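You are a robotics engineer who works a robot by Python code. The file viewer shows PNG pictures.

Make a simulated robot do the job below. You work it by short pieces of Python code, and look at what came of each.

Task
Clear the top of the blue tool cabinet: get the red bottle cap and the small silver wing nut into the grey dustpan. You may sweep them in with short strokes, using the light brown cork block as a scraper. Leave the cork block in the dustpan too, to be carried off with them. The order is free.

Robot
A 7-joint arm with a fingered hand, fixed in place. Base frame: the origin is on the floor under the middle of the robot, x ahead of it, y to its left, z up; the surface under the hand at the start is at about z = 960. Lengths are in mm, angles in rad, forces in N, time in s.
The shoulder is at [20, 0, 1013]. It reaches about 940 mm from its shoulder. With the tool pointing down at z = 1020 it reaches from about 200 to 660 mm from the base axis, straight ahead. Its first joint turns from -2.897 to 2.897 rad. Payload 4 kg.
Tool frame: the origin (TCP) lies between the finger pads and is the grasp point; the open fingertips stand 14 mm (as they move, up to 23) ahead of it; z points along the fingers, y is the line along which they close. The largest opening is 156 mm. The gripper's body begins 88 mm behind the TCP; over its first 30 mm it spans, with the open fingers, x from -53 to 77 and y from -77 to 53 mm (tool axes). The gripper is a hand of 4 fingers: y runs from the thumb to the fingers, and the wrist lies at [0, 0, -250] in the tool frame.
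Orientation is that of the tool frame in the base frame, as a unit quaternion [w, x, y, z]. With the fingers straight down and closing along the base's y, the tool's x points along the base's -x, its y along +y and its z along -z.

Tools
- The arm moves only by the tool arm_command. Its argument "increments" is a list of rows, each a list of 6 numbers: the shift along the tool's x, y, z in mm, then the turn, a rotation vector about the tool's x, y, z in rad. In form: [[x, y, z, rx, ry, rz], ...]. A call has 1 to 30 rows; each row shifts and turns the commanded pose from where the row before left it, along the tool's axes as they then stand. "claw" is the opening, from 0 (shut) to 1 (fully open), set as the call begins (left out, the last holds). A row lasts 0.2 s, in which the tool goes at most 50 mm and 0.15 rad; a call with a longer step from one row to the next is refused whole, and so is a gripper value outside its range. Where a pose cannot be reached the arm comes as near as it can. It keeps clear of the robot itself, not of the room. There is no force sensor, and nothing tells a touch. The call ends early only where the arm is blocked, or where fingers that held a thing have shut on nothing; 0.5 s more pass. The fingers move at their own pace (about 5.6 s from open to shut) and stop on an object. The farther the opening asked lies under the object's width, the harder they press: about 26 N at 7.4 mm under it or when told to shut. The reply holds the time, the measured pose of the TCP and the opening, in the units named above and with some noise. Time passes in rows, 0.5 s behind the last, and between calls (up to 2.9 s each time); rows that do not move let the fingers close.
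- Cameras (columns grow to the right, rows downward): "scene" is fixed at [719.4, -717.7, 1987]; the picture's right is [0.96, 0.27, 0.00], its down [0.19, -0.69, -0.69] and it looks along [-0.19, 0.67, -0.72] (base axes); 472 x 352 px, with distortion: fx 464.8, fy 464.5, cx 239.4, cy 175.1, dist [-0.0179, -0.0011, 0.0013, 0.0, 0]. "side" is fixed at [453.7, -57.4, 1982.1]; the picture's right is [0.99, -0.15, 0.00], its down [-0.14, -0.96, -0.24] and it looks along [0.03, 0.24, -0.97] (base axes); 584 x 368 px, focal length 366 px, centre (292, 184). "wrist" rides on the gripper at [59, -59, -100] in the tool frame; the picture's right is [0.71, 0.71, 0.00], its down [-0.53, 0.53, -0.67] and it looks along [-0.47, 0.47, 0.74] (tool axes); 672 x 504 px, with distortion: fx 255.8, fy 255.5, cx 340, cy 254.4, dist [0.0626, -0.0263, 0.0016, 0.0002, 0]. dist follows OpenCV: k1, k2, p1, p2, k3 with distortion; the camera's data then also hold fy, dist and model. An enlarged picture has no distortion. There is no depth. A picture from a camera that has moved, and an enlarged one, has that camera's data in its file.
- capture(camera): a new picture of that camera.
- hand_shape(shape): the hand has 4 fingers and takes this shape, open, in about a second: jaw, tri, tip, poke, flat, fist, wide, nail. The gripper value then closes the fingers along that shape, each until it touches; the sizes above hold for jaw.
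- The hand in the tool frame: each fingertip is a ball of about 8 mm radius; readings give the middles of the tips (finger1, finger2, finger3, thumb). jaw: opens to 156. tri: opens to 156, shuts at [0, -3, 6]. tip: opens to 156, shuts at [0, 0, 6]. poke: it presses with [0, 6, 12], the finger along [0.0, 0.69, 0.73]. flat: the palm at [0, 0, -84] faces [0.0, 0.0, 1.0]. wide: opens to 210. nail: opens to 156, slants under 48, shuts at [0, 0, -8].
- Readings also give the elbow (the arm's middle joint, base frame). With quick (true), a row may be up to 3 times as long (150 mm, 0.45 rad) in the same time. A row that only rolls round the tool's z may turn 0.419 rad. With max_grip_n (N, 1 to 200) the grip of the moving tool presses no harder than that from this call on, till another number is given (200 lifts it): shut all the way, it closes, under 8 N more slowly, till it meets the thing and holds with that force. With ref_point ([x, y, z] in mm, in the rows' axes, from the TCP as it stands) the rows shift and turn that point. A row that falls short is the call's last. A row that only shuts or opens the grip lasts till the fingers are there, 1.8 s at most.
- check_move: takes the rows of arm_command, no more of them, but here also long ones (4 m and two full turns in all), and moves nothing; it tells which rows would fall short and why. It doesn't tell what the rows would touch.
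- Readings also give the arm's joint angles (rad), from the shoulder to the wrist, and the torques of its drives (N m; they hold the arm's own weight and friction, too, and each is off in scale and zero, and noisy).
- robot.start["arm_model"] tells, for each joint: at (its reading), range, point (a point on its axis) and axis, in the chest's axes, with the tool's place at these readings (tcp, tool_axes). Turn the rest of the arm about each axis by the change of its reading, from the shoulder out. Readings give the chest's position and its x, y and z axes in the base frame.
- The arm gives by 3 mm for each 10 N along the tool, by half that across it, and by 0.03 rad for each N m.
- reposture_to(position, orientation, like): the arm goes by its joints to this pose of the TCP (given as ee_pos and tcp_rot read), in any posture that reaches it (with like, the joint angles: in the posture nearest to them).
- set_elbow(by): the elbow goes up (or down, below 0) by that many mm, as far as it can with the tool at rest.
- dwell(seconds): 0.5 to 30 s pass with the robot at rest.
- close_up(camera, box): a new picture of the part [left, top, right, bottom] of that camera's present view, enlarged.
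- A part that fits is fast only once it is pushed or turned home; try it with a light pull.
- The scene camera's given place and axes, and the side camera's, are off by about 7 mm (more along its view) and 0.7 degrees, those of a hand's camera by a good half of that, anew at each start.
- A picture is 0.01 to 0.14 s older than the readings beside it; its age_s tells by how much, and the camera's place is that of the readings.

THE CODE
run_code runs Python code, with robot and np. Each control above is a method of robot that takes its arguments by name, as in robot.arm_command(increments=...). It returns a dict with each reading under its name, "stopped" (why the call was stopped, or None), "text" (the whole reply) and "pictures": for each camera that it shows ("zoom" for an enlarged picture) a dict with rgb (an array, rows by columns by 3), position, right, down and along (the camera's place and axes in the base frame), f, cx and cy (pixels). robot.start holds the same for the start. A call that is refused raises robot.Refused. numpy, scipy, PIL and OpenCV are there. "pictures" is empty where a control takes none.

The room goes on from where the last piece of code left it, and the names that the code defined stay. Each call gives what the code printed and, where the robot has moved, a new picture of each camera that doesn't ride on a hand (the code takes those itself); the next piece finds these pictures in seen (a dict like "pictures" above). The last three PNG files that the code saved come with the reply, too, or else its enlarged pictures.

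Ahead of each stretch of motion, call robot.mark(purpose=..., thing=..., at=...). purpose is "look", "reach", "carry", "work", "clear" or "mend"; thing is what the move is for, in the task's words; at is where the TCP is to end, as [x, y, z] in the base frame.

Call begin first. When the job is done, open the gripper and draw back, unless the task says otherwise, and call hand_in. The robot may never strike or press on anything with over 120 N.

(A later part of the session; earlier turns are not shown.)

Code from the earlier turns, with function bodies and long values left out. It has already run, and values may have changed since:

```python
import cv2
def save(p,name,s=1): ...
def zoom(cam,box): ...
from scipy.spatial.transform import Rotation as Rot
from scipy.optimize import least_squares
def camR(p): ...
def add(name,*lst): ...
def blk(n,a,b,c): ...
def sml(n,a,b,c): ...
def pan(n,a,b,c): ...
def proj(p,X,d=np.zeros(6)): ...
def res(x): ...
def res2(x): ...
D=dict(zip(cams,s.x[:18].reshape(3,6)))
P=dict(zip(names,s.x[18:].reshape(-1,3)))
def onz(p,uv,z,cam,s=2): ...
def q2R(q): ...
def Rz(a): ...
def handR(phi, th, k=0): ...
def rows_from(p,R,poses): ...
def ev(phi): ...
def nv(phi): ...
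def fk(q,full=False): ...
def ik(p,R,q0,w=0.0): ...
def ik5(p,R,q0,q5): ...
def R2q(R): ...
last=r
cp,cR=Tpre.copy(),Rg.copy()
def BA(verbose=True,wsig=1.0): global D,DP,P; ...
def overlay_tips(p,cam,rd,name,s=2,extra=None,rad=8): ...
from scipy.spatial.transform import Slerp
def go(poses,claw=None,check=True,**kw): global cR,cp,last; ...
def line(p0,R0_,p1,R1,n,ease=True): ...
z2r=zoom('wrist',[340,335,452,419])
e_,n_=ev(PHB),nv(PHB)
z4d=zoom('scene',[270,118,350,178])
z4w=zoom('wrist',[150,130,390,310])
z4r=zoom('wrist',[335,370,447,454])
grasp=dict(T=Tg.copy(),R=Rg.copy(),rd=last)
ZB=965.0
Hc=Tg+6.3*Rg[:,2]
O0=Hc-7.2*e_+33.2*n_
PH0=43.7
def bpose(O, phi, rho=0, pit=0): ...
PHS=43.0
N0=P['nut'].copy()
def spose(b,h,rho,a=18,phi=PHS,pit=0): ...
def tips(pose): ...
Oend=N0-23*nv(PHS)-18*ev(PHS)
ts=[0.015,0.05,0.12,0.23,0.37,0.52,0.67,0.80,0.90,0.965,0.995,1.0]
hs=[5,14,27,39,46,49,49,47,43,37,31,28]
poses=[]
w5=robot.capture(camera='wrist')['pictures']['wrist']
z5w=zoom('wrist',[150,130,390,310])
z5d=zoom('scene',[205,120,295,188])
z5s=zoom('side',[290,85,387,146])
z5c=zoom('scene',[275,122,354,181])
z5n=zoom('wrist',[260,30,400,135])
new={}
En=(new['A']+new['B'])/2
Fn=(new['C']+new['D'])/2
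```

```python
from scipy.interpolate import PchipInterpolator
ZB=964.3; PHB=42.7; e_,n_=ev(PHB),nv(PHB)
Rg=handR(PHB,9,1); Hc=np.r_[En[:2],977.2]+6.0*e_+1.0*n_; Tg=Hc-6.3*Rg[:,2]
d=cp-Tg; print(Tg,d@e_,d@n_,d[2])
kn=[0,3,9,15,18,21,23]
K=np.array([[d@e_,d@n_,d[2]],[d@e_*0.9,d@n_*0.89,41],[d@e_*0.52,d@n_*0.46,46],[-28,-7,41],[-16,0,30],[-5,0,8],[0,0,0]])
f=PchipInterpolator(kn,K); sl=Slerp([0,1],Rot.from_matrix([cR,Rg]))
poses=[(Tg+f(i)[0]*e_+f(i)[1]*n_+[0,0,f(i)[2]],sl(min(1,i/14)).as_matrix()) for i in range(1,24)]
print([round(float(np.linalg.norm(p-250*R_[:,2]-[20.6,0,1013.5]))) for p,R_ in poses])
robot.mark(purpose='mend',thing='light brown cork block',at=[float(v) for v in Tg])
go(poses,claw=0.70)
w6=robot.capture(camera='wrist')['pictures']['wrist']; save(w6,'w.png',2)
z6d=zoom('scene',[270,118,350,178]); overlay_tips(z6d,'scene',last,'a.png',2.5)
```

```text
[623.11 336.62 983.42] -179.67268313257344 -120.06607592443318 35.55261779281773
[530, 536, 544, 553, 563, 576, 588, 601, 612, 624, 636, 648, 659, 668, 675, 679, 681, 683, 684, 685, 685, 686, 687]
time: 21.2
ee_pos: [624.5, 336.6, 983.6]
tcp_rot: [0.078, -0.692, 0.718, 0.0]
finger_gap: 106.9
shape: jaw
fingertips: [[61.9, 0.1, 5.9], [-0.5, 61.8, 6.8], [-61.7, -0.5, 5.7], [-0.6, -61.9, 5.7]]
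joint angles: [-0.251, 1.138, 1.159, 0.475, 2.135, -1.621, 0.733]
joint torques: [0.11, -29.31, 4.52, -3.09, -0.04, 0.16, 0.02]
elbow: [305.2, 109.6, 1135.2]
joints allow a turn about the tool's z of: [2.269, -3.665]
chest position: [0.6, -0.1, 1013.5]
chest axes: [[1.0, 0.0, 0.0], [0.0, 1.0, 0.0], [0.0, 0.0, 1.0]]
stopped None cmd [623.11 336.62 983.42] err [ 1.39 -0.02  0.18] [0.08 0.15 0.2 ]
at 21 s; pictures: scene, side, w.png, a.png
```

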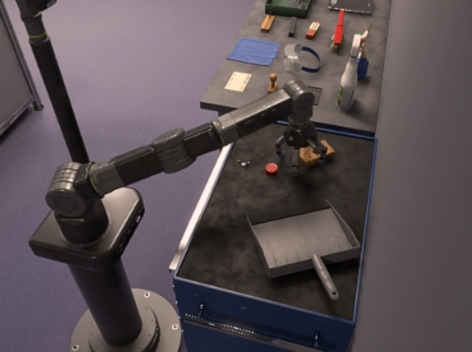

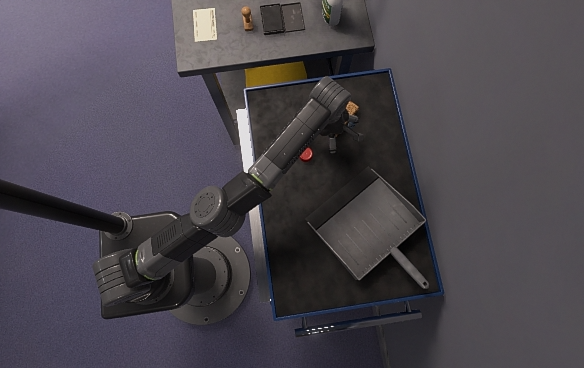

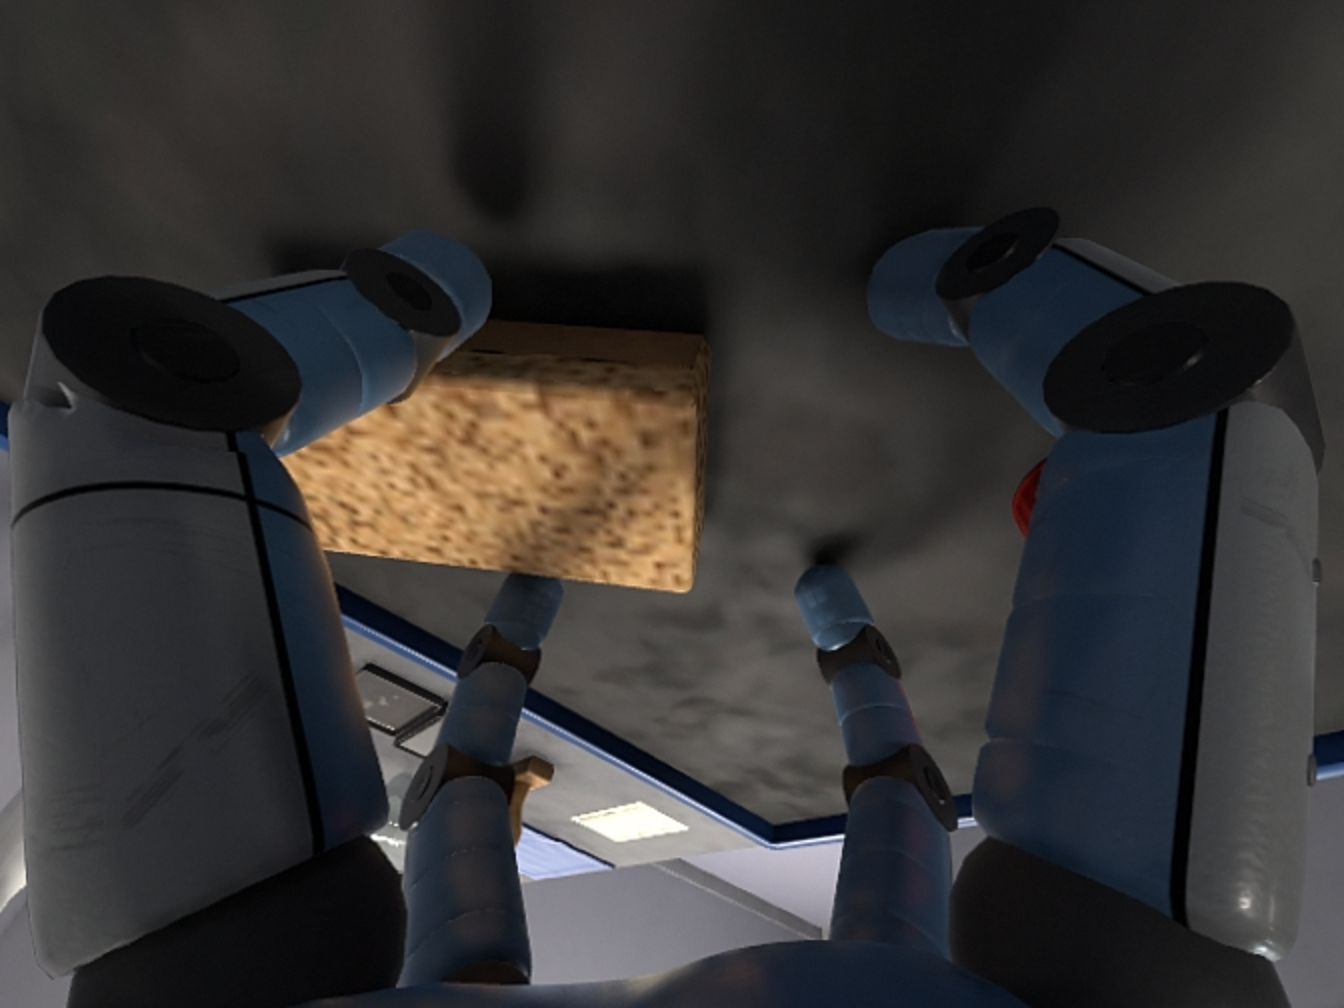

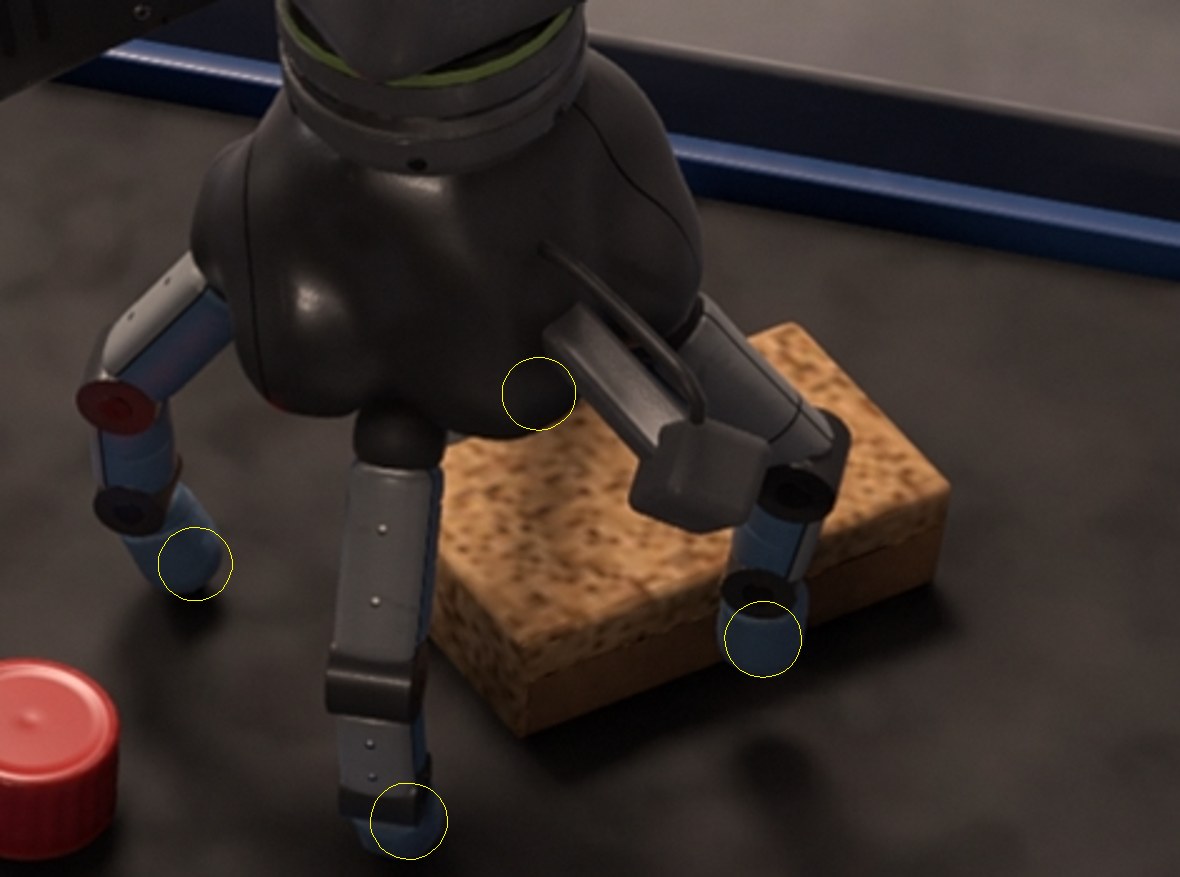

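```python
robot.mark(purpose='reach',thing='light brown cork block',at=[float(v) for v in Tg])
go([(Tg,Rg)]*18,claw=0.0,max_grip_n=18,check=False)
w7=robot.capture(camera='wrist')['pictures']['wrist']; save(w7,'w.png',2)
z7d=zoom('scene',[270,118,350,178]); overlay_tips(z7d,'scene',last,'a.png',2.5)
```

```text
time: 28.9
ee_pos: [624.3, 336.7, 983.4]
tcp_rot: [0.078, -0.692, 0.717, -0.001]
finger_gap: 55.7
shape: jaw
fingertips: [[-1.6, -8.2, 1.5], [-7.1, -0.4, 0.7], [-45.6, 5.1, 4.8], [-0.3, -51.0, 4.8]]
joint angles: [-0.253, 1.138, 1.159, 0.475, 2.135, -1.621, 0.733]
joint torques: [0.53, -30.2, 5.02, -3.01, 0.06, 0.34, 0.06]
elbow: [305.2, 109.6, 1135.2]
joints allow a turn about the tool's z of: [2.269, -3.665]
chest position: [0.6, -0.1, 1013.5]
chest axes: [[1.0, 0.0, 0.0], [0.0, 1.0, 0.0], [0.0, 0.0, 1.0]]
stopped None cmd [623.11 336.62 983.42] err [ 1.19  0.08 -0.02] [-0.    0.06  0.27]
at 29 s; pictures: scene, side, w.png, a.png
```

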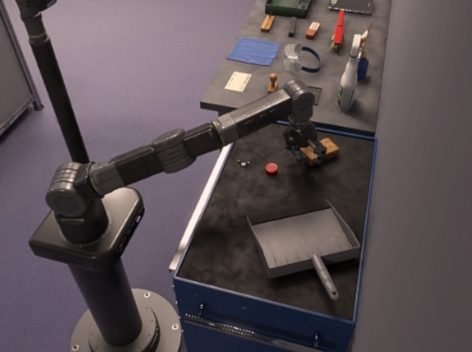

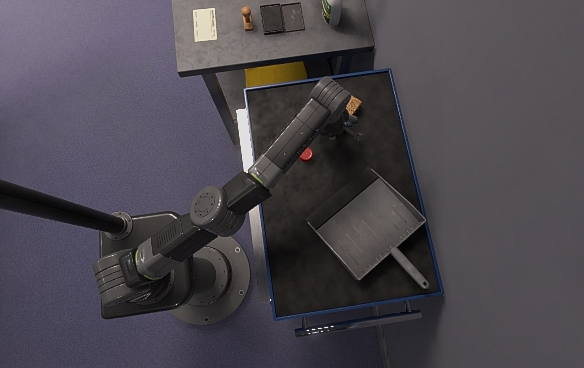

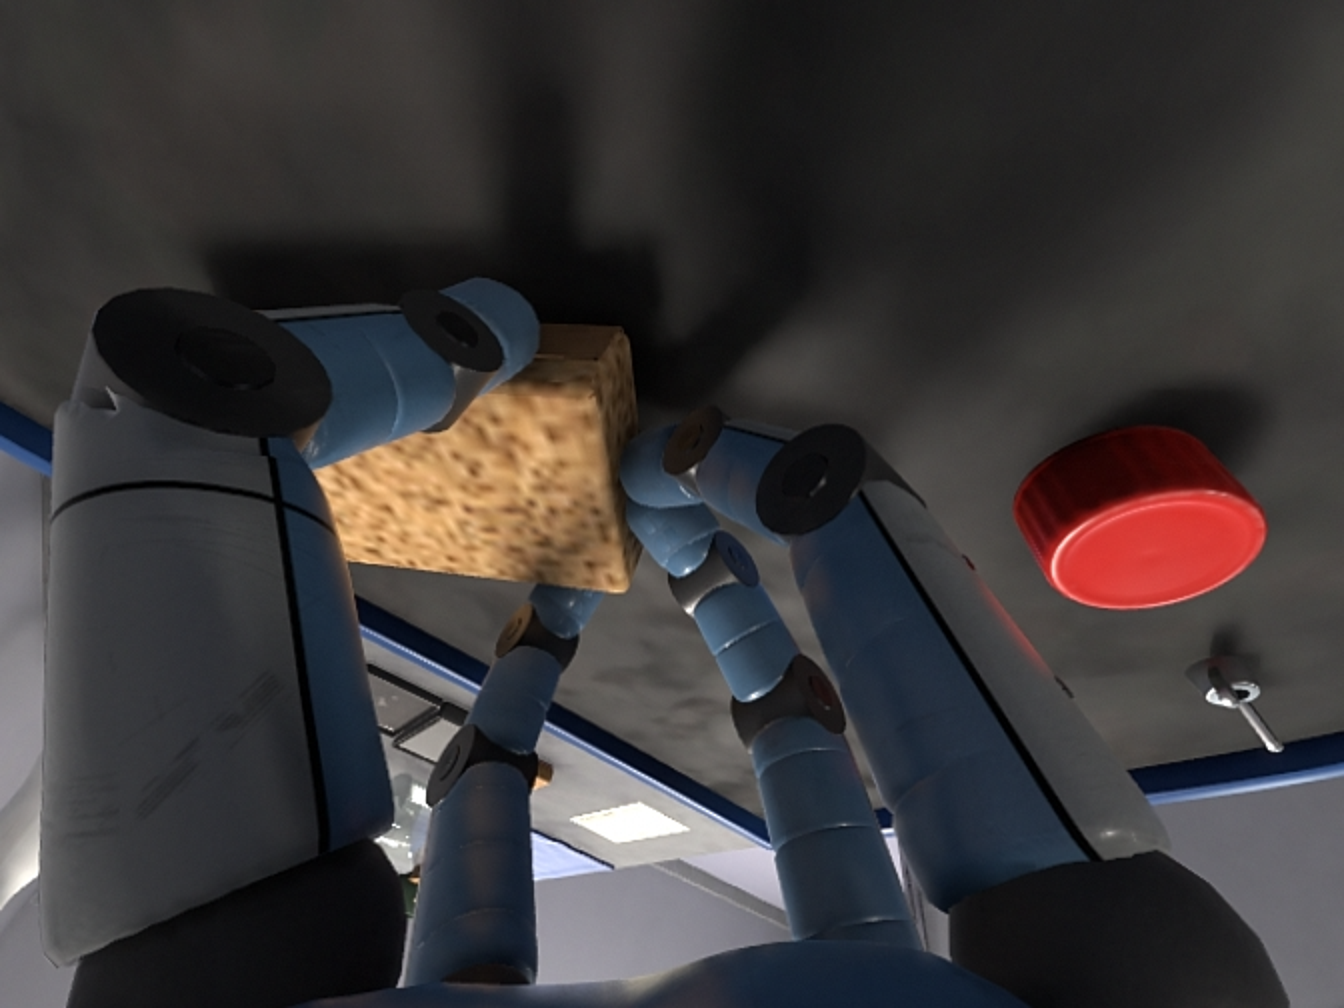

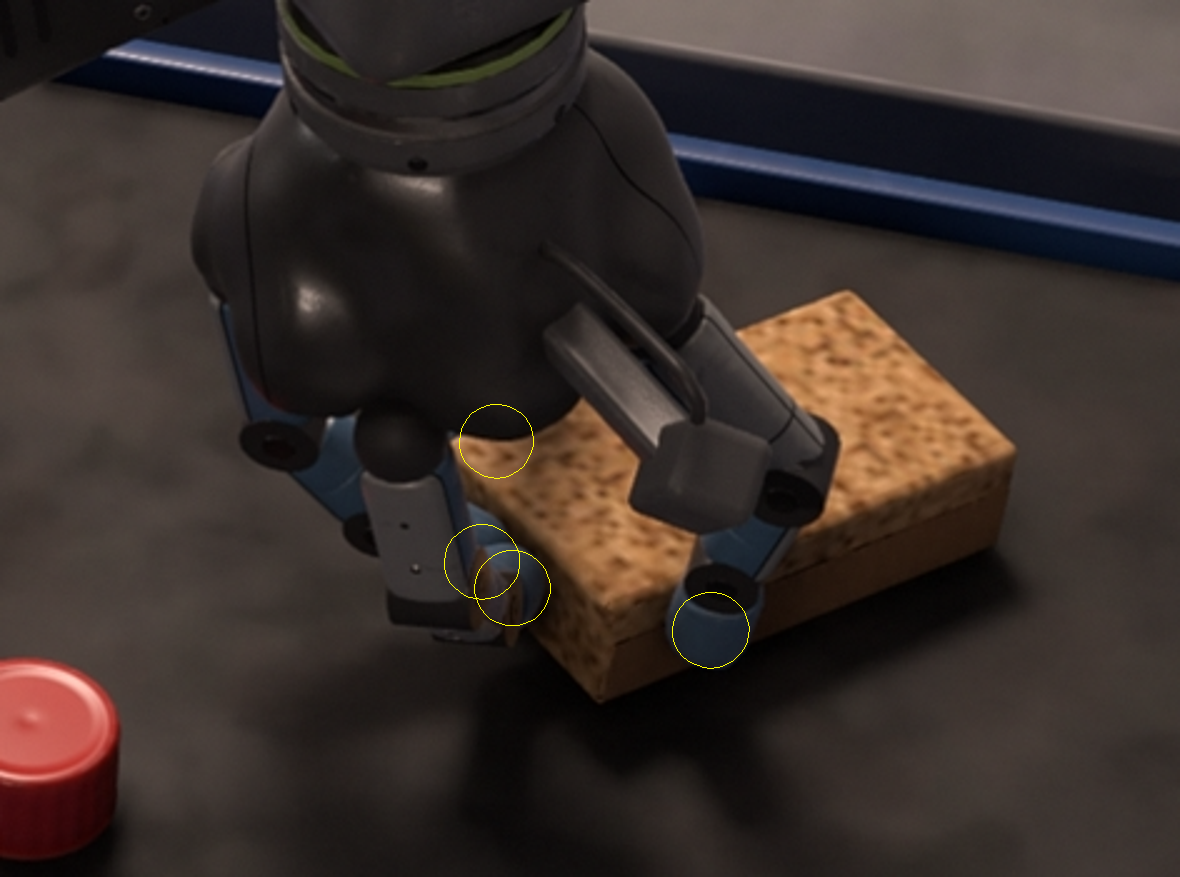

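```python
r=robot.capture(camera='wrist'); w8=r['pictures']['wrist']; print(r['text'],r.keys())
print(np.abs(w8['rgb'].astype(float)-w7['rgb']).mean())
z8w=zoom('wrist',[150,130,390,310]); save(z8w,'a.png',2)
z8c=zoom('scene',[275,122,354,181]); save(z8c,'b.png',2.5)
z8s=zoom('side',[290,85,387,146]); save(z8s,'c.png',2)
```

```text
taken dict_keys(['stopped', 'text', 'taken', 'pictures'])
1.848684728521038
at 29 s; pictures: a.png, b.png, c.png
```

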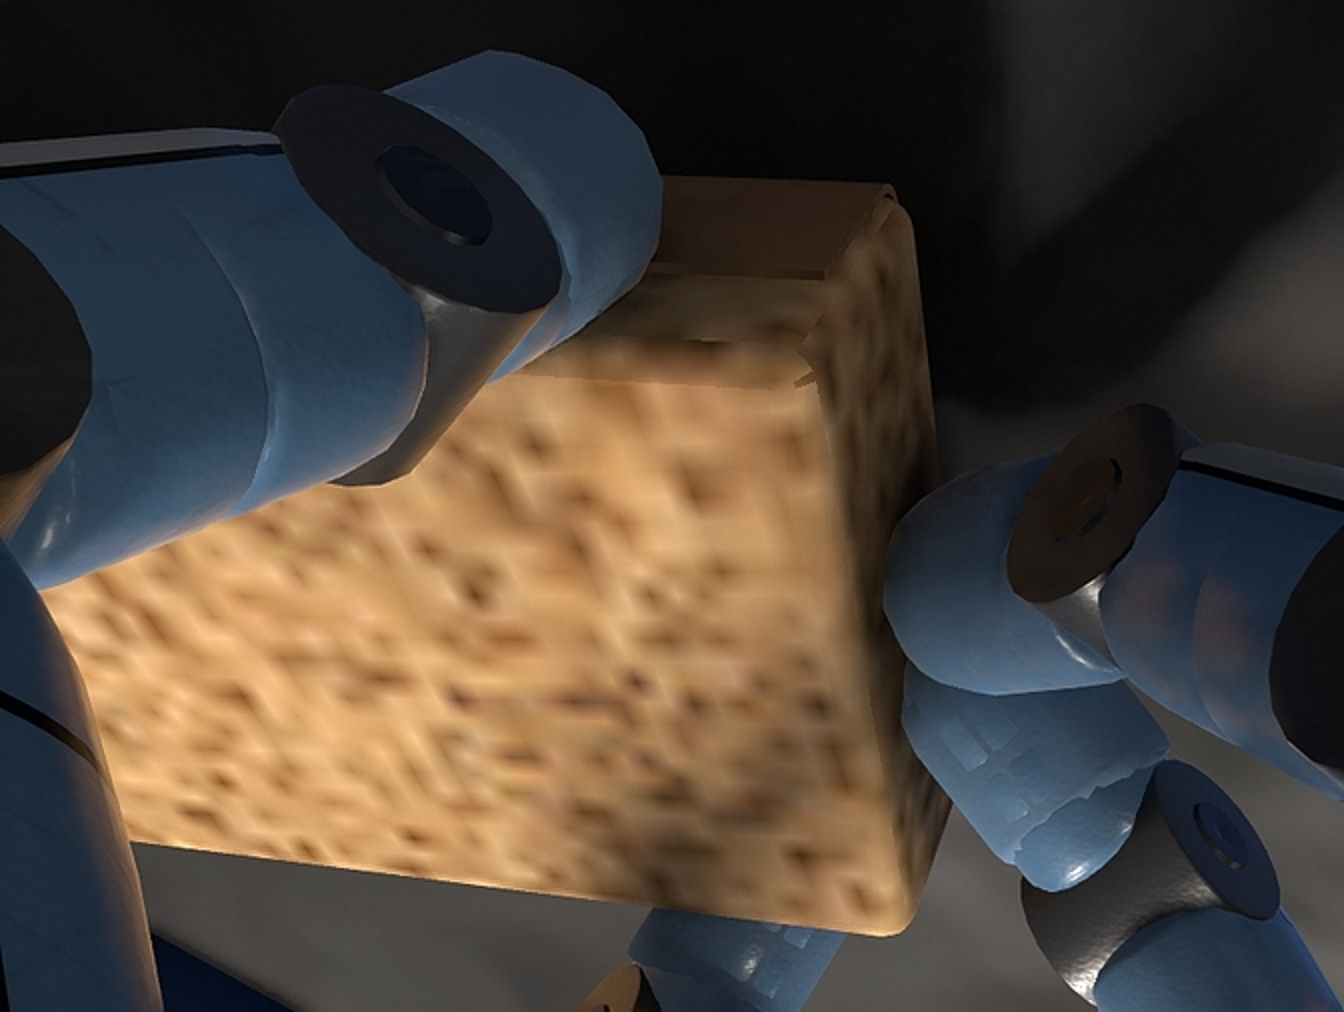

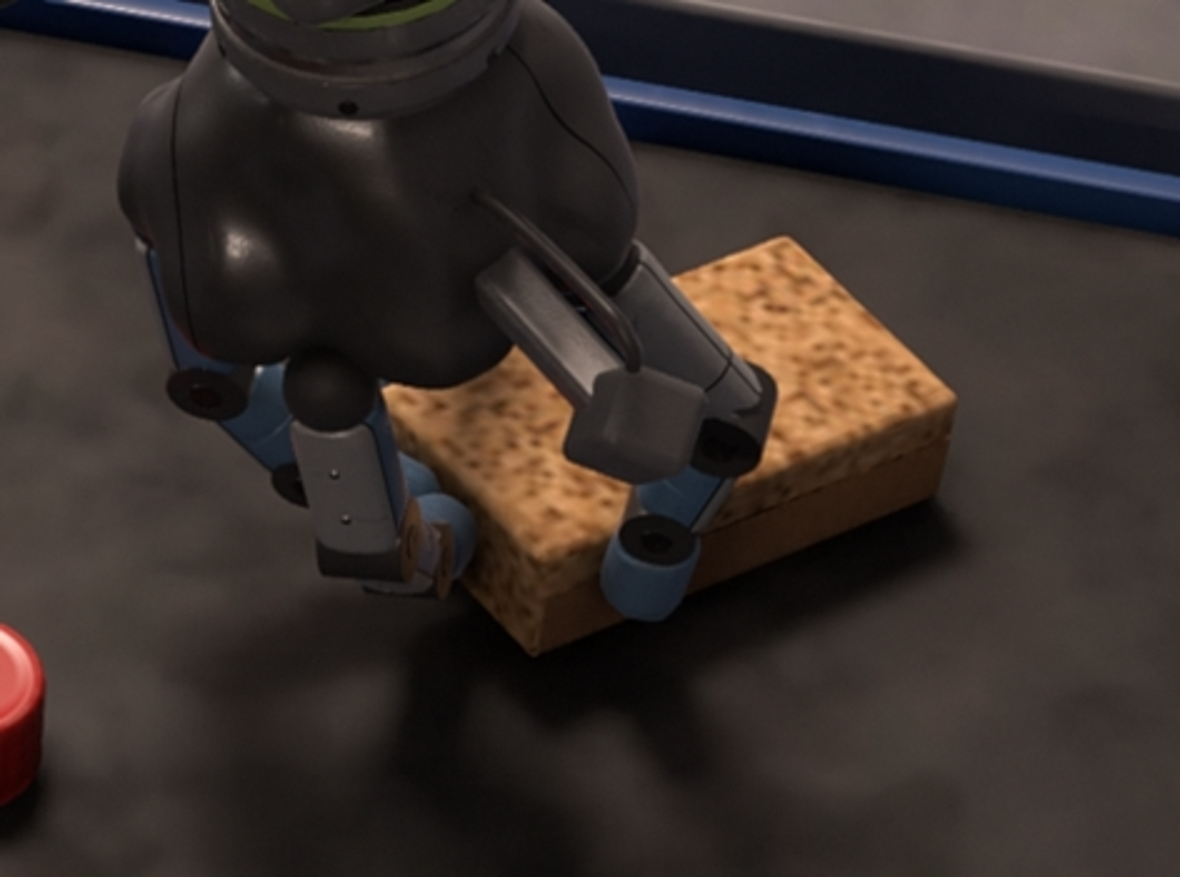

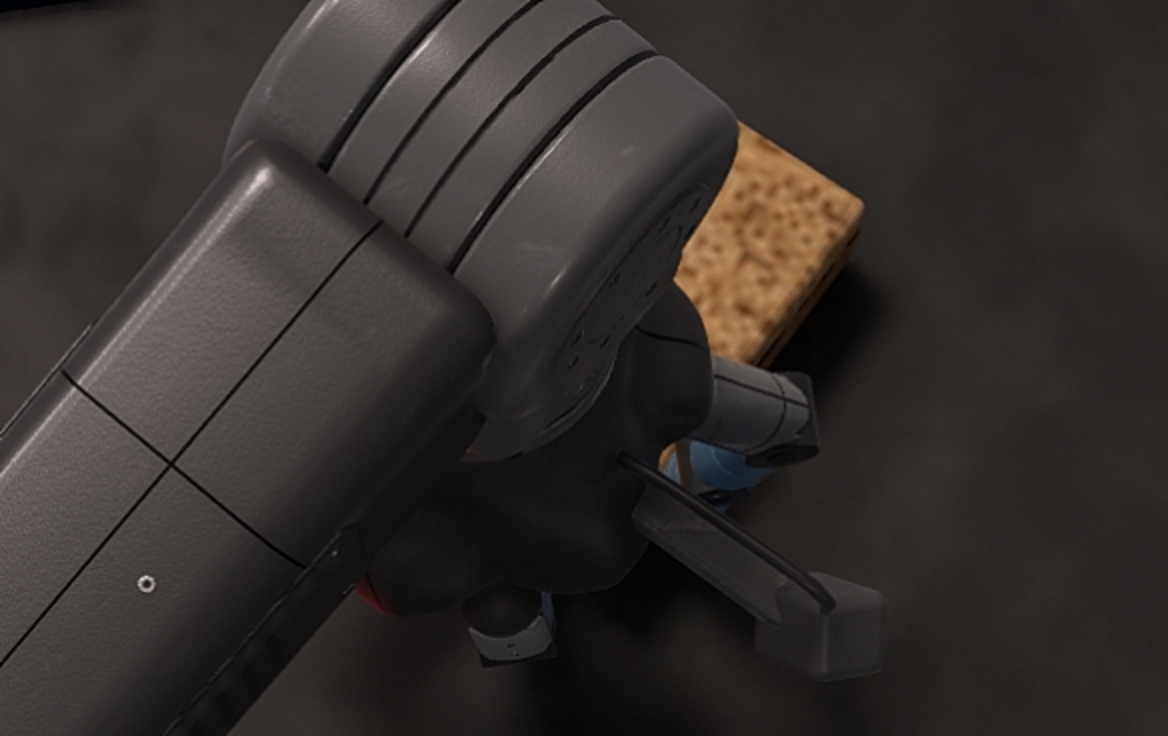

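```python
# block model: x along length from the near end, y from the front face to the back, z up
def bframe(O,phi): return np.array([ev(phi),-nv(phi),[0,0,1]]).T,np.asarray(O,float)
Rb,Ob=bframe(np.r_[En[:2],ZB]+30.3*nv(42.67),42.67)
MP={}
for n,uv,z in [('A',(245,339),27.3),('B',(366,480),27.3),('C',(713,346),27.3),('D',(583,212),27.3),('Bb',(364,553),0.3),('Cb',(700,424),0.3),('Ab',(237,413),0.3)]:
    MP['scene',n]=Rb.T@(onz(z5c,uv,ZB+z,'scene')-Ob)
for n,uv,z in [('A',(363,444),27.3),('B',(557,588),27.3),('C',(828,265),27.3),('D',(633,126),27.3)]:
    MP['side',n]=Rb.T@(onz(z5s,uv,ZB+z,'side')-Ob)
def fitblock(ob,O,phi,flat=False):
    Rb,Ob=bframe(O,phi)
    def f(x):
        R=Rb@Rot.from_rotvec(x[3:]).as_matrix(); r=[]
        for cam,n,p,s,uv in ob:
            X=Ob+x[:3]+R@MP[cam,n]; r.append((proj(p,X,D[cam])-np.array(uv)/s)*np.linalg.norm(X-p['position'])/p['f'])
        if flat: r.append([100*x[2],1e4*x[3],1e4*x[4]])
        return np.concatenate(r)
    s=least_squares(f,np.zeros(6),x_scale='jac'); x=s.x
    R=Rb@Rot.from_rotvec(x[3:]).as_matrix(); O=Ob+x[:3]
    print('O',O,'rot',np.degrees(x[3:]),'rms',np.sqrt(np.mean(s.fun**2)),'bottom corners h',[round(float((O+R@np.array(c))[2]-ZB),1) for c in [(0,0,0),(108.5,0,0),(108.5,60.6,0),(0,60.6,0)]])
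    return R,O
R4,O4=fitblock([('scene',n,z4d,2.5,uv) for n,uv in dict(B=(548,659),C=(971,488),D=(807,324),Bb=(547,746),Cb=(956,586)).items()],Ob,43.5,True)
for n,uv,z in [('Bb',(1121,163),0.3),('mark',(1084,360),27.8),('A',(1095,909),27.3),('sp',(1099,255),17.5),('s1',(864,657),27.8),('s2',(710,570),27.8),('s3',(469,436),27.8),('s4',(1003,832),27.8),('s5',(237,810),27.8)]:
    MP['wrist',n]=R4.T@(onz(z4w,uv,ZB+z,'wrist')-O4)
for k,v in MP.items(): print(k,v)
obw=[('wrist',n,z8w,2,uv) for n,uv in dict(Bb=(890,184),mark=(797,385),A=(903,932),sp=(827,277),s1=(636,683),s2=(478,595),s4=(804,856)).items()]
obc=[('scene',n,z8c,2.5,uv) for n,uv in dict(B=(537,562),C=(957,398),D=(787,234),Bb=(534,657),Cb=(938,496)).items()]+[('side','C',z8s,2,(864,203))]
fitblock(obw,Ob,42.7); fitblock(obc,Ob,42.7); R8,O8=fitblock(obw+obc,Ob,42.7)
for t in last['fingertips']: print(R8.T@(np.array(last['ee_pos'])+Rg@np.array(t)-O8))
```

```text
O [644.44 310.39 964.3 ] rot [-0.   -0.   -0.03] rms 0.19070698604246203 bottom corners h [0.0, 0.0, 0.0, 0.0]
('scene', 'A') [ 0.3 59.6 27.3]
('scene', 'B') [-0.03 -0.08 27.3 ]
('scene', 'C') [109.04   1.05  27.3 ]
('scene', 'D') [108.5  61.   27.3]
('scene', 'Bb') [ 2.08 -0.85  0.3 ]
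('scene', 'Cb') [108.51  -0.52   0.3 ]
('scene', 'Ab') [ 0.38 59.44  0.3 ]
('side', 'A') [ 0.08 60.39 27.3 ]
('side', 'B') [-0.28  1.35 27.3 ]
('side', 'C') [108.37   0.35  27.3 ]
('side', 'D') [108.44  59.89  27.3 ]
('wrist', 'Bb') [ 2.7  -1.36  0.3 ]
('wrist', 'mark') [ 1.75  1.46 27.8 ]
('wrist', 'A') [ 0.98 59.19 27.3 ]
('wrist', 'sp') [ 2.14 -1.36 17.5 ]
('wrist', 's1') [20.23 29.94 27.8 ]
('wrist', 's2') [32.14 22.22 27.8 ]
('wrist', 's3') [49.47 11.21 27.8 ]
('wrist', 's4') [ 9.34 49.34 27.8 ]
('wrist', 's5') [88.95 58.15 27.8 ]
O [654.23 322.68 969.34] rot [0.06 1.92 2.81] rms 0.13825997962670075 bottom corners h [5.0, 1.4, 1.5, 5.2]
O [653.25 323.8  966.81] rot [-0.24  1.44  1.73] rms 0.18380274914654438 bottom corners h [2.5, -0.2, -0.5, 2.3]
O [653.62 322.97 968.51] rot [0.26 2.23 2.2 ] rms 0.40022387404259974 bottom corners h [4.2, -0.0, 0.3, 4.5]
[-4.74 25.56 14.19]
[-6.13 35.03 14.62]
[18.74 65.21 15.03]
[23.46 -6.72 16.79]
at 29 s; pictures: none, as the robot has not moved
```

```python
Rb8=bframe(O8,44.9)[0]@Rot.from_euler('y',1.8,degrees=True).as_matrix(); Ob8=np.r_[O8[:2],ZB+3.4]
# block pose in the commanded tool frame
G_R=Rg.T@Rb8; G_O=Rg.T@(Ob8-Tg)
def bpose(O,phi,rho=0,pit=0):
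    Rb=bframe(O,phi)[0]@Rot.from_euler('y',pit,degrees=True).as_matrix()@Rot.from_euler('x',rho,degrees=True).as_matrix()
    Rt=Rb@G_R.T; return np.asarray(O,float)-Rt@G_O,Rt
N0=P['nut'].copy(); N0[2]=ZB
PHS=65.0
tgt=bpose(N0-28*nv(PHS)-50*ev(PHS)+[0,0,30],PHS,20,2); print(tgt[0],tgt[1][:,2])
print(ik5(tgt[0],tgt[1],np.array([0.5,0.8,1.6,1.65,2.5,-1.3,0.9]),2.5))
robot.mark(purpose='carry',thing='light brown cork block',at=[float(v) for v in tgt[0]])
u_=np.array([-0.94,-0.34,0])
go([(Tg+a*u_+[0,0,h],Rg) for a,h in [(1.5,3),(5,10),(12,20),(20,28),(24,31)]])
z9w=zoom('wrist',[150,130,390,310]); save(z9w,'a.png',2)
z9c=zoom('scene',[270,115,349,174]); save(z9c,'b.png',2.5)
```

```text
[ 379.57  239.3  1019.81] [-0.23  0.28 -0.93]
(array([ 0.68,  1.01,  1.78,  1.71,  2.5 , -1.52,  0.86]), np.float64(3.606403737923626e-13))
time: 30.4
ee_pos: [600.5, 328.0, 1014.5]
tcp_rot: [0.08, -0.691, 0.719, -0.002]
finger_gap: 55.7
shape: jaw
fingertips: [[-1.6, -8.2, 1.5], [-8.5, -0.3, 0.7], [-46.6, 4.2, 5.3], [-0.3, -51.0, 4.8]]
joint angles: [-0.147, 1.04, 1.199, 0.667, 2.175, -1.62, 0.813]
joint torques: [0.79, -28.93, 6.34, -3.09, 0.1, 0.33, 0.09]
elbow: [299.8, 79.5, 1164.0]
joints allow a turn about the tool's z of: [2.269, -3.84]
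chest position: [0.6, -0.1, 1013.5]
chest axes: [[1.0, 0.0, 0.0], [0.0, 1.0, 0.0], [0.0, 0.0, 1.0]]
stopped None cmd [ 600.55  328.46 1014.42] err [-0.05 -0.46  0.08] [ 0.08 -0.16  0.02]
at 30 s; pictures: scene, side, a.png, b.png
```

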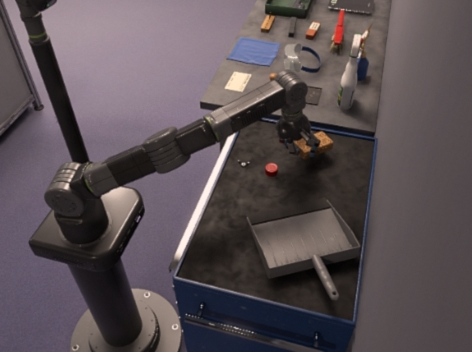

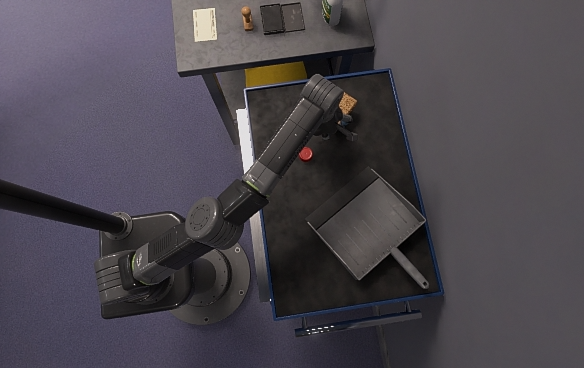

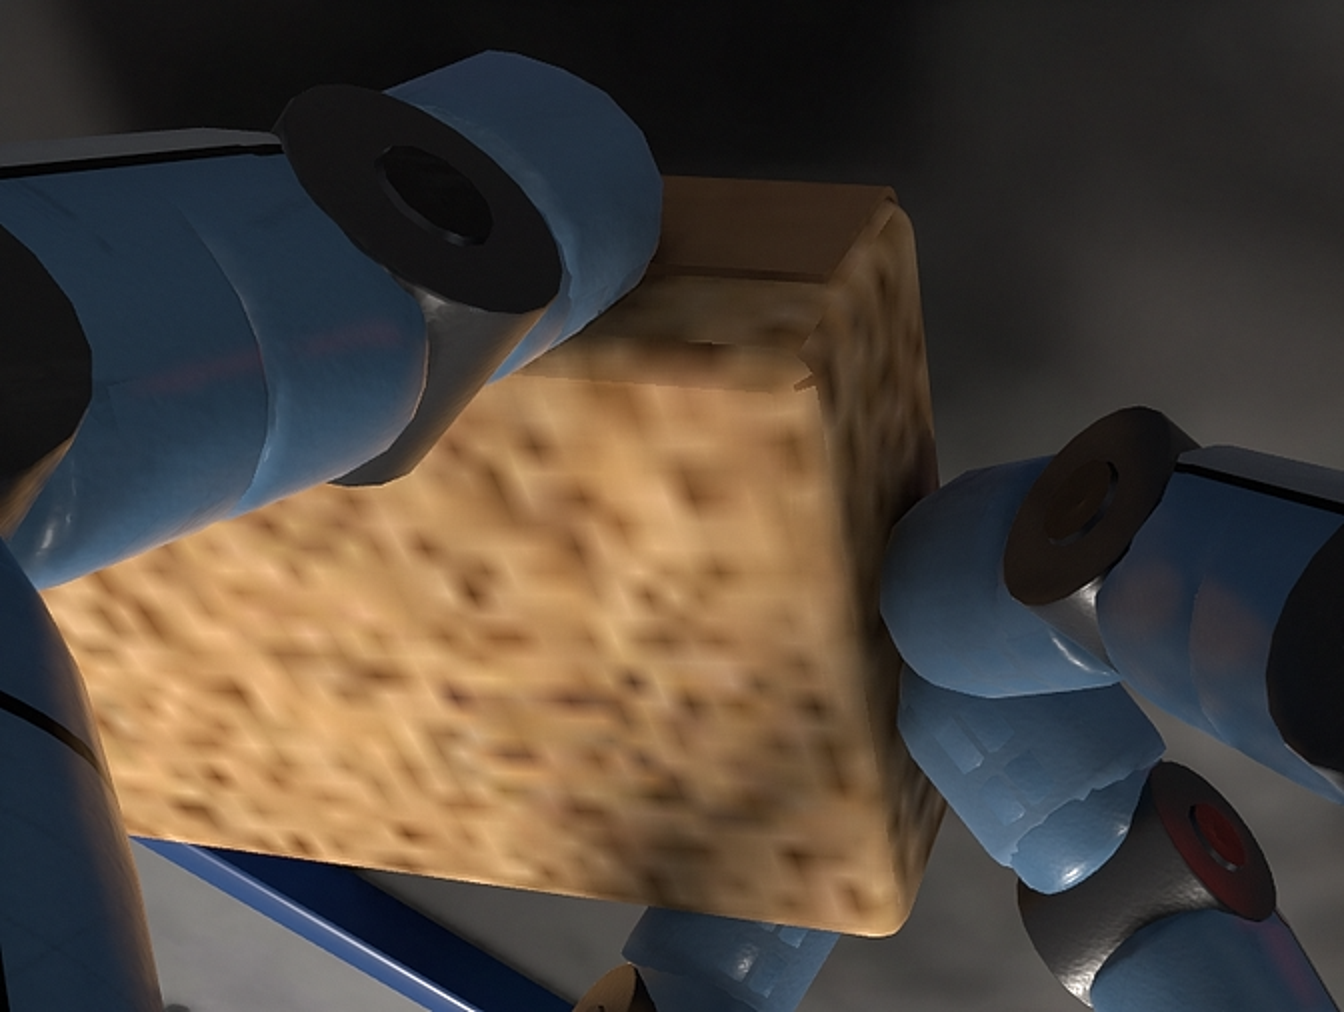

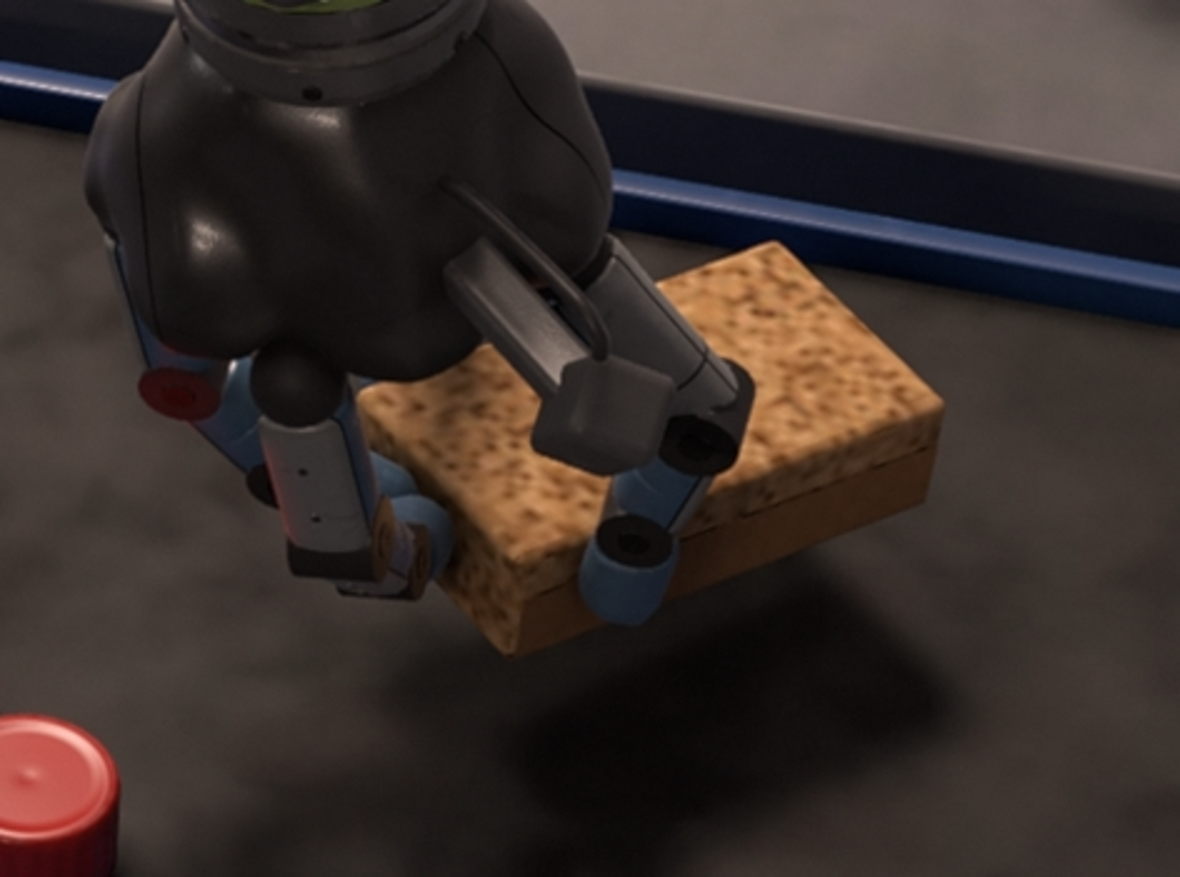

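```python
def gray(p): return cv2.cvtColor(np.asarray(p['rgb']).astype(np.uint8),cv2.COLOR_RGB2GRAY).astype(np.float32)
def hp(g): 
    g=np.log(g+5); return np.clip(128+300*(cv2.GaussianBlur(g,(0,0),1.5)-cv2.GaussianBlur(g,(0,0),10)),0,255).astype(np.uint8)
ref=hp(gray(z8w)); mask=np.zeros(ref.shape,np.uint8)
cv2.fillPoly(mask,[np.array([(110,620),(420,520),(520,420),(770,430),(840,880),(170,790)])//2],255)
pts0=cv2.goodFeaturesToTrack(ref,120,0.02,8,mask=mask)
def ray(p,uv,cam):
    d=D[cam]; R=camR(p); R2=R@Rot.from_rotvec(d[3:]).as_matrix(); return p['position']+R@d[:3],R2@np.array([(uv[0]-p['cx'])/p['f'],(uv[1]-p['cy'])/p['f'],1])
M3=[]
for uv in pts0[:,0]:
    c,v=ray(z8w,uv,'wrist'); c=Rb8.T@(c-Ob8); v=Rb8.T@v; M3.append(c+v*(27.8-c[2])/v[2])
M3=np.array(M3)
def track(name=None,update=False):
    global G_R,G_O
    z=zoom('wrist',[150,130,390,310])
    if name: save(z,name,2)
    p1,st,_=cv2.calcOpticalFlowPyrLK(ref,hp(gray(z)),pts0,None,winSize=(21,21),maxLevel=3); ok=st[:,0]>0
    s=least_squares(lambda x:(proj(z8w,Ob8+(x[:3]+M3[ok]@Rot.from_rotvec(x[3:]).as_matrix().T)@Rb8.T,D['wrist'])-p1[ok,0]).ravel(),np.zeros(6),loss='soft_l1',f_scale=0.3,x_scale='jac')
    print('block in hand: shift',s.x[:3],'turn',np.degrees(s.x[3:]),'n',ok.sum(),'med res',np.median(np.abs(s.fun)))
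    if update: G_R=Rg.T@Rb8@Rot.from_rotvec(s.x[3:]).as_matrix(); G_O=Rg.T@(Ob8+Rb8@s.x[:3]-Tg)
    return z
track(update=True)
Onow=cp+cR@G_O; Oend=N0-29*nv(PHS)-50*ev(PHS); print(Onow,Oend)
poses=[]
for i in range(1,12):
    t=i/11; t=t*t*(3-2*t)
    O=Onow+(Oend+[0,0,30]-Onow)*t+np.array([0,15,13])*np.sin(np.pi*t)
    poses.append(bpose(O,44.9+(PHS-44.9)*t,20*t,2.0))
robot.mark(purpose='carry',thing='light brown cork block',at=[float(v) for v in poses[-1][0]])
go(poses)
track()
w10=robot.capture(camera='wrist')['pictures']['wrist']; save(w10,'w.png',2)
z10c=zoom('scene',[190,125,290,200]); save(z10c,'b.png',2.5)
```

```text
block in hand: shift [-0.07  0.21  0.11] turn [-0.08  0.18 -0.58] n 120 med res 0.049143525463392734
[630.87 314.91 998.81] [405.38 240.04 964.3 ]
time: 33.0
ee_pos: [379.3, 239.2, 1019.1]
tcp_rot: [-0.045, 0.784, -0.592, -0.181]
finger_gap: 55.7
shape: jaw
fingertips: [[-1.6, -8.2, 1.5], [-8.0, -1.5, 0.5], [-46.4, 4.0, 6.3], [-0.3, -51.0, 4.8]]
joint angles: [0.705, 0.92, 1.73, 1.714, 2.585, -1.466, 0.787]
joint torques: [0.52, -15.13, 9.9, -3.85, 0.59, 0.19, 0.08]
elbow: [237.5, -140.0, 1216.2]
joints allow a turn about the tool's z of: [2.443, -4.189]
chest position: [0.6, -0.1, 1013.5]
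chest axes: [[1.0, 0.0, 0.0], [0.0, 1.0, 0.0], [0.0, 0.0, 1.0]]
stopped None cmd [ 378.81  239.33 1019.6 ] err [ 0.49 -0.13 -0.5 ] [-0.01 -0.22 -0.22]
block in hand: shift [ 0.02  0.5  -0.16] turn [-0.19 -0.3  -1.24] n 120 med res 0.11425351335421396
at 33 s; pictures: scene, side, w.png, b.png
```

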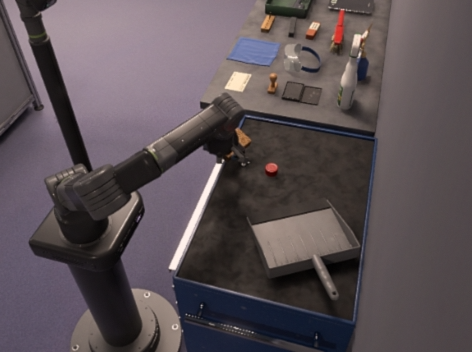

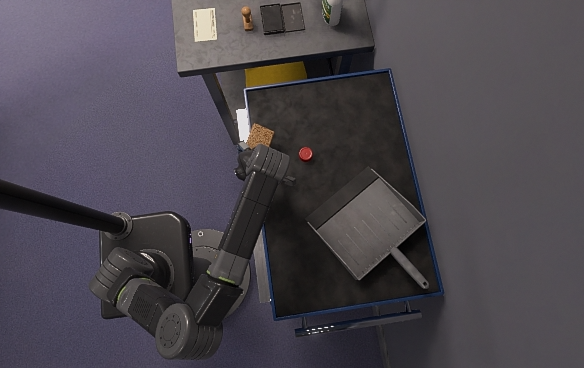

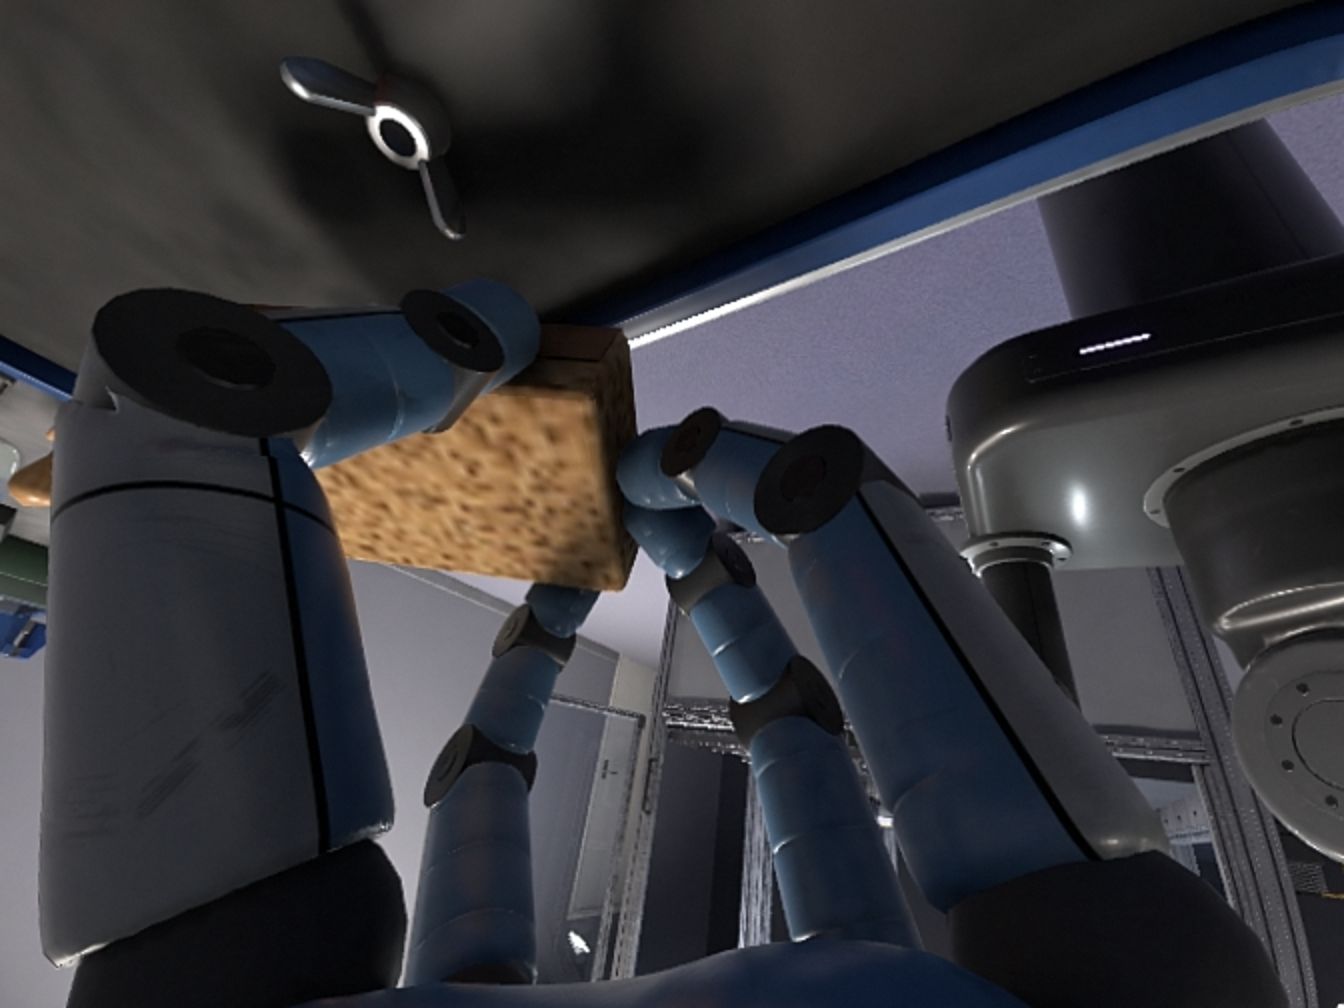

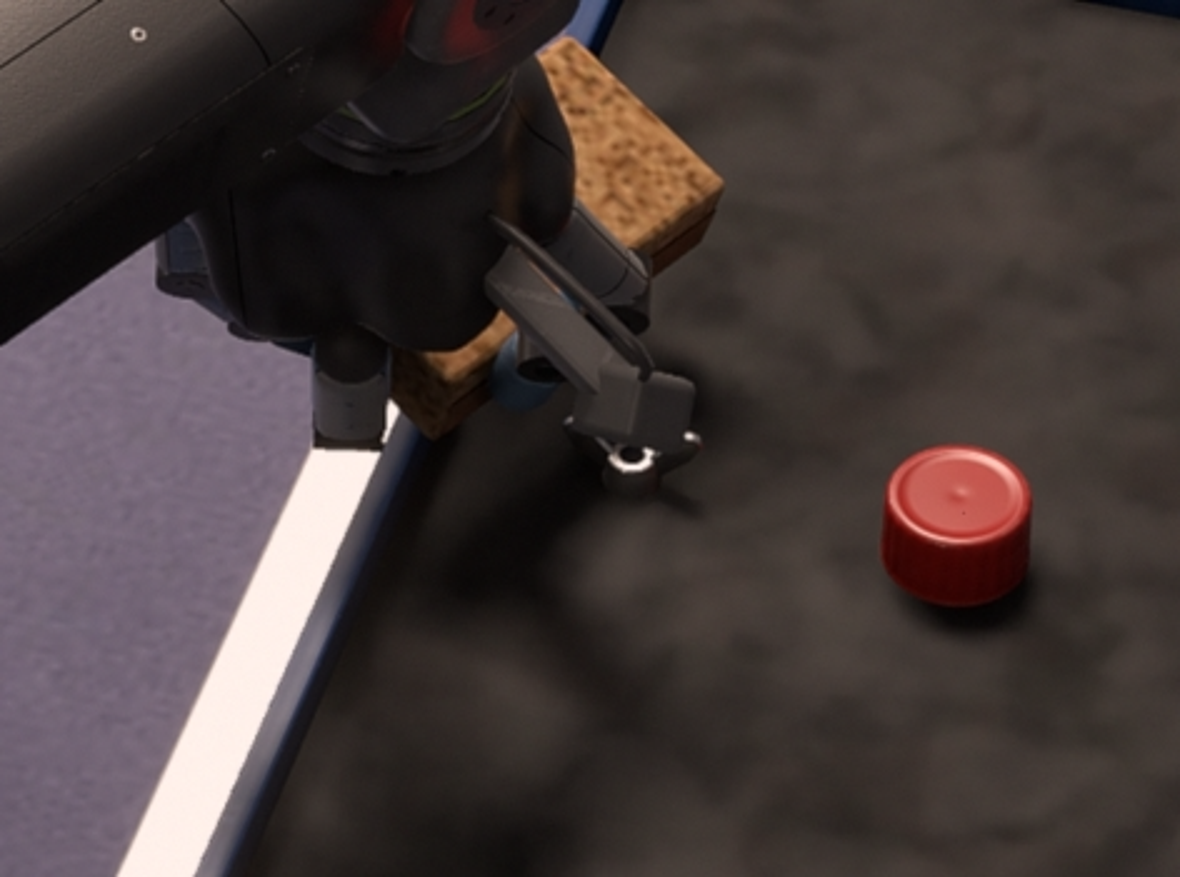

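```python
track(update=True)
Rn,On=cR@G_R,cp+cR@G_O
for n,uv in dict(B=(445,379),C=(725,183),D=(568,36),Bb=(434,440),Cb=(701,243)).items(): print(n,uv,2.5*proj(z10c,On+Rn@MP['scene',n],D['scene']))
z10n=zoom('wrist',[130,15,270,120]); save(z10n,'a.png',2)
for n in ['nut','w1','w2']: print(n,2*proj(z10n,P[n],D['wrist']))
def spose(b,h,rho,pit,a=50): return bpose(N0+b*nv(PHS)-a*ev(PHS)+[0,0,h],PHS,rho,pit)
seg1=[(-29,26,20,2),(-28,19,20,2),(-26,13.5,20,2),(-22.5,10,20,2),(-18,8,20,2),(-13,6.5,20,2),(-8,5.6,20,1.9),(-2,5.2,20,1.8),(5,4.8,20,1.6),(13,4.4,19,1.3),(22,3.9,17,1.0),(30,3.4,14,0.7),(36,3.1,12,0.5)]
g=np.array([(x,y,0) for x in np.linspace(0,108.5,23) for y in np.linspace(0,61,62)])
for sgm in seg1:
    T,R=spose(*sgm); X=(T+R@G_O)+g@(R@G_R).T; over=(X[:,0]<399)&(X[:,0]>386)
    tp=tips((T,R)); dr=np.hypot(np.maximum(np.abs(tp[:,0]-392.5)-4.5,0),np.maximum(tp[:,2]-ZB-11,0))-8.5
    print(sgm,'low',round(X[:,2].min()-ZB,1),'over rim',round(X[over,2].min()-ZB-11,1) if over.any() else None,'fingers-rim',dr)
```

```text
block in hand: shift [ 0.02  0.49 -0.14] turn [-0.2  -0.29 -1.23] n 120 med res 0.11299193063220514
B (445, 379) [448.81 389.21]
C (725, 183) [720.91 183.62]
D (568, 36) [563.61  34.83]
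Bb (434, 440) [430.27 442.66]
Cb (701, 243) [694.59 244.81]
nut [689.59 535.66]
w1 [934.57 969.14]
w2 [211.61 280.21]
(-29, 26, 20, 2) low 22.2 over rim 17.7 fingers-rim [29.99 35.09 48.46 31.99]
(-28, 19, 20, 2) low 15.2 over rim 11.1 fingers-rim [22.96 28.06 41.85 28.15]
(-26, 13.5, 20, 2) low 9.7 over rim 6.3 fingers-rim [17.44 22.3  36.18 26.83]
(-22.5, 10, 20, 2) low 6.2 over rim 4.1 fingers-rim [13.94 18.29 31.56 28.37]
(-18, 8, 20, 2) low 4.2 over rim 3.8 fingers-rim [11.94 16.04 27.91 31.66]
(-13, 6.5, 20, 2) low 2.7 over rim 4.0 fingers-rim [10.79 14.54 24.8  35.73]
(-8, 5.6, 20, 1.9) low 2.0 over rim 5.2 fingers-rim [11.29 13.64 22.74 40.01]
(-2, 5.2, 20, 1.8) low 1.8 over rim 6.8 fingers-rim [13.74 14.02 21.71 45.32]
(5, 4.8, 20, 1.6) low 1.8 over rim 8.8 fingers-rim [17.79 16.07 21.36 51.55]
(13, 4.4, 19, 1.3) low 1.9 over rim 10.7 fingers-rim [22.87 19.38 20.2  58.49]
(22, 3.9, 17, 1.0) low 2.0 over rim 10.7 fingers-rim [28.85 23.85 19.41 66.11]
(30, 3.4, 14, 0.7) low 2.1 over rim None fingers-rim [34.01 27.88 18.89 72.6 ]
(36, 3.1, 12, 0.5) low 2.2 over rim None fingers-rim [38.23 31.5  19.89 77.52]
at 33 s; pictures: a.png
```

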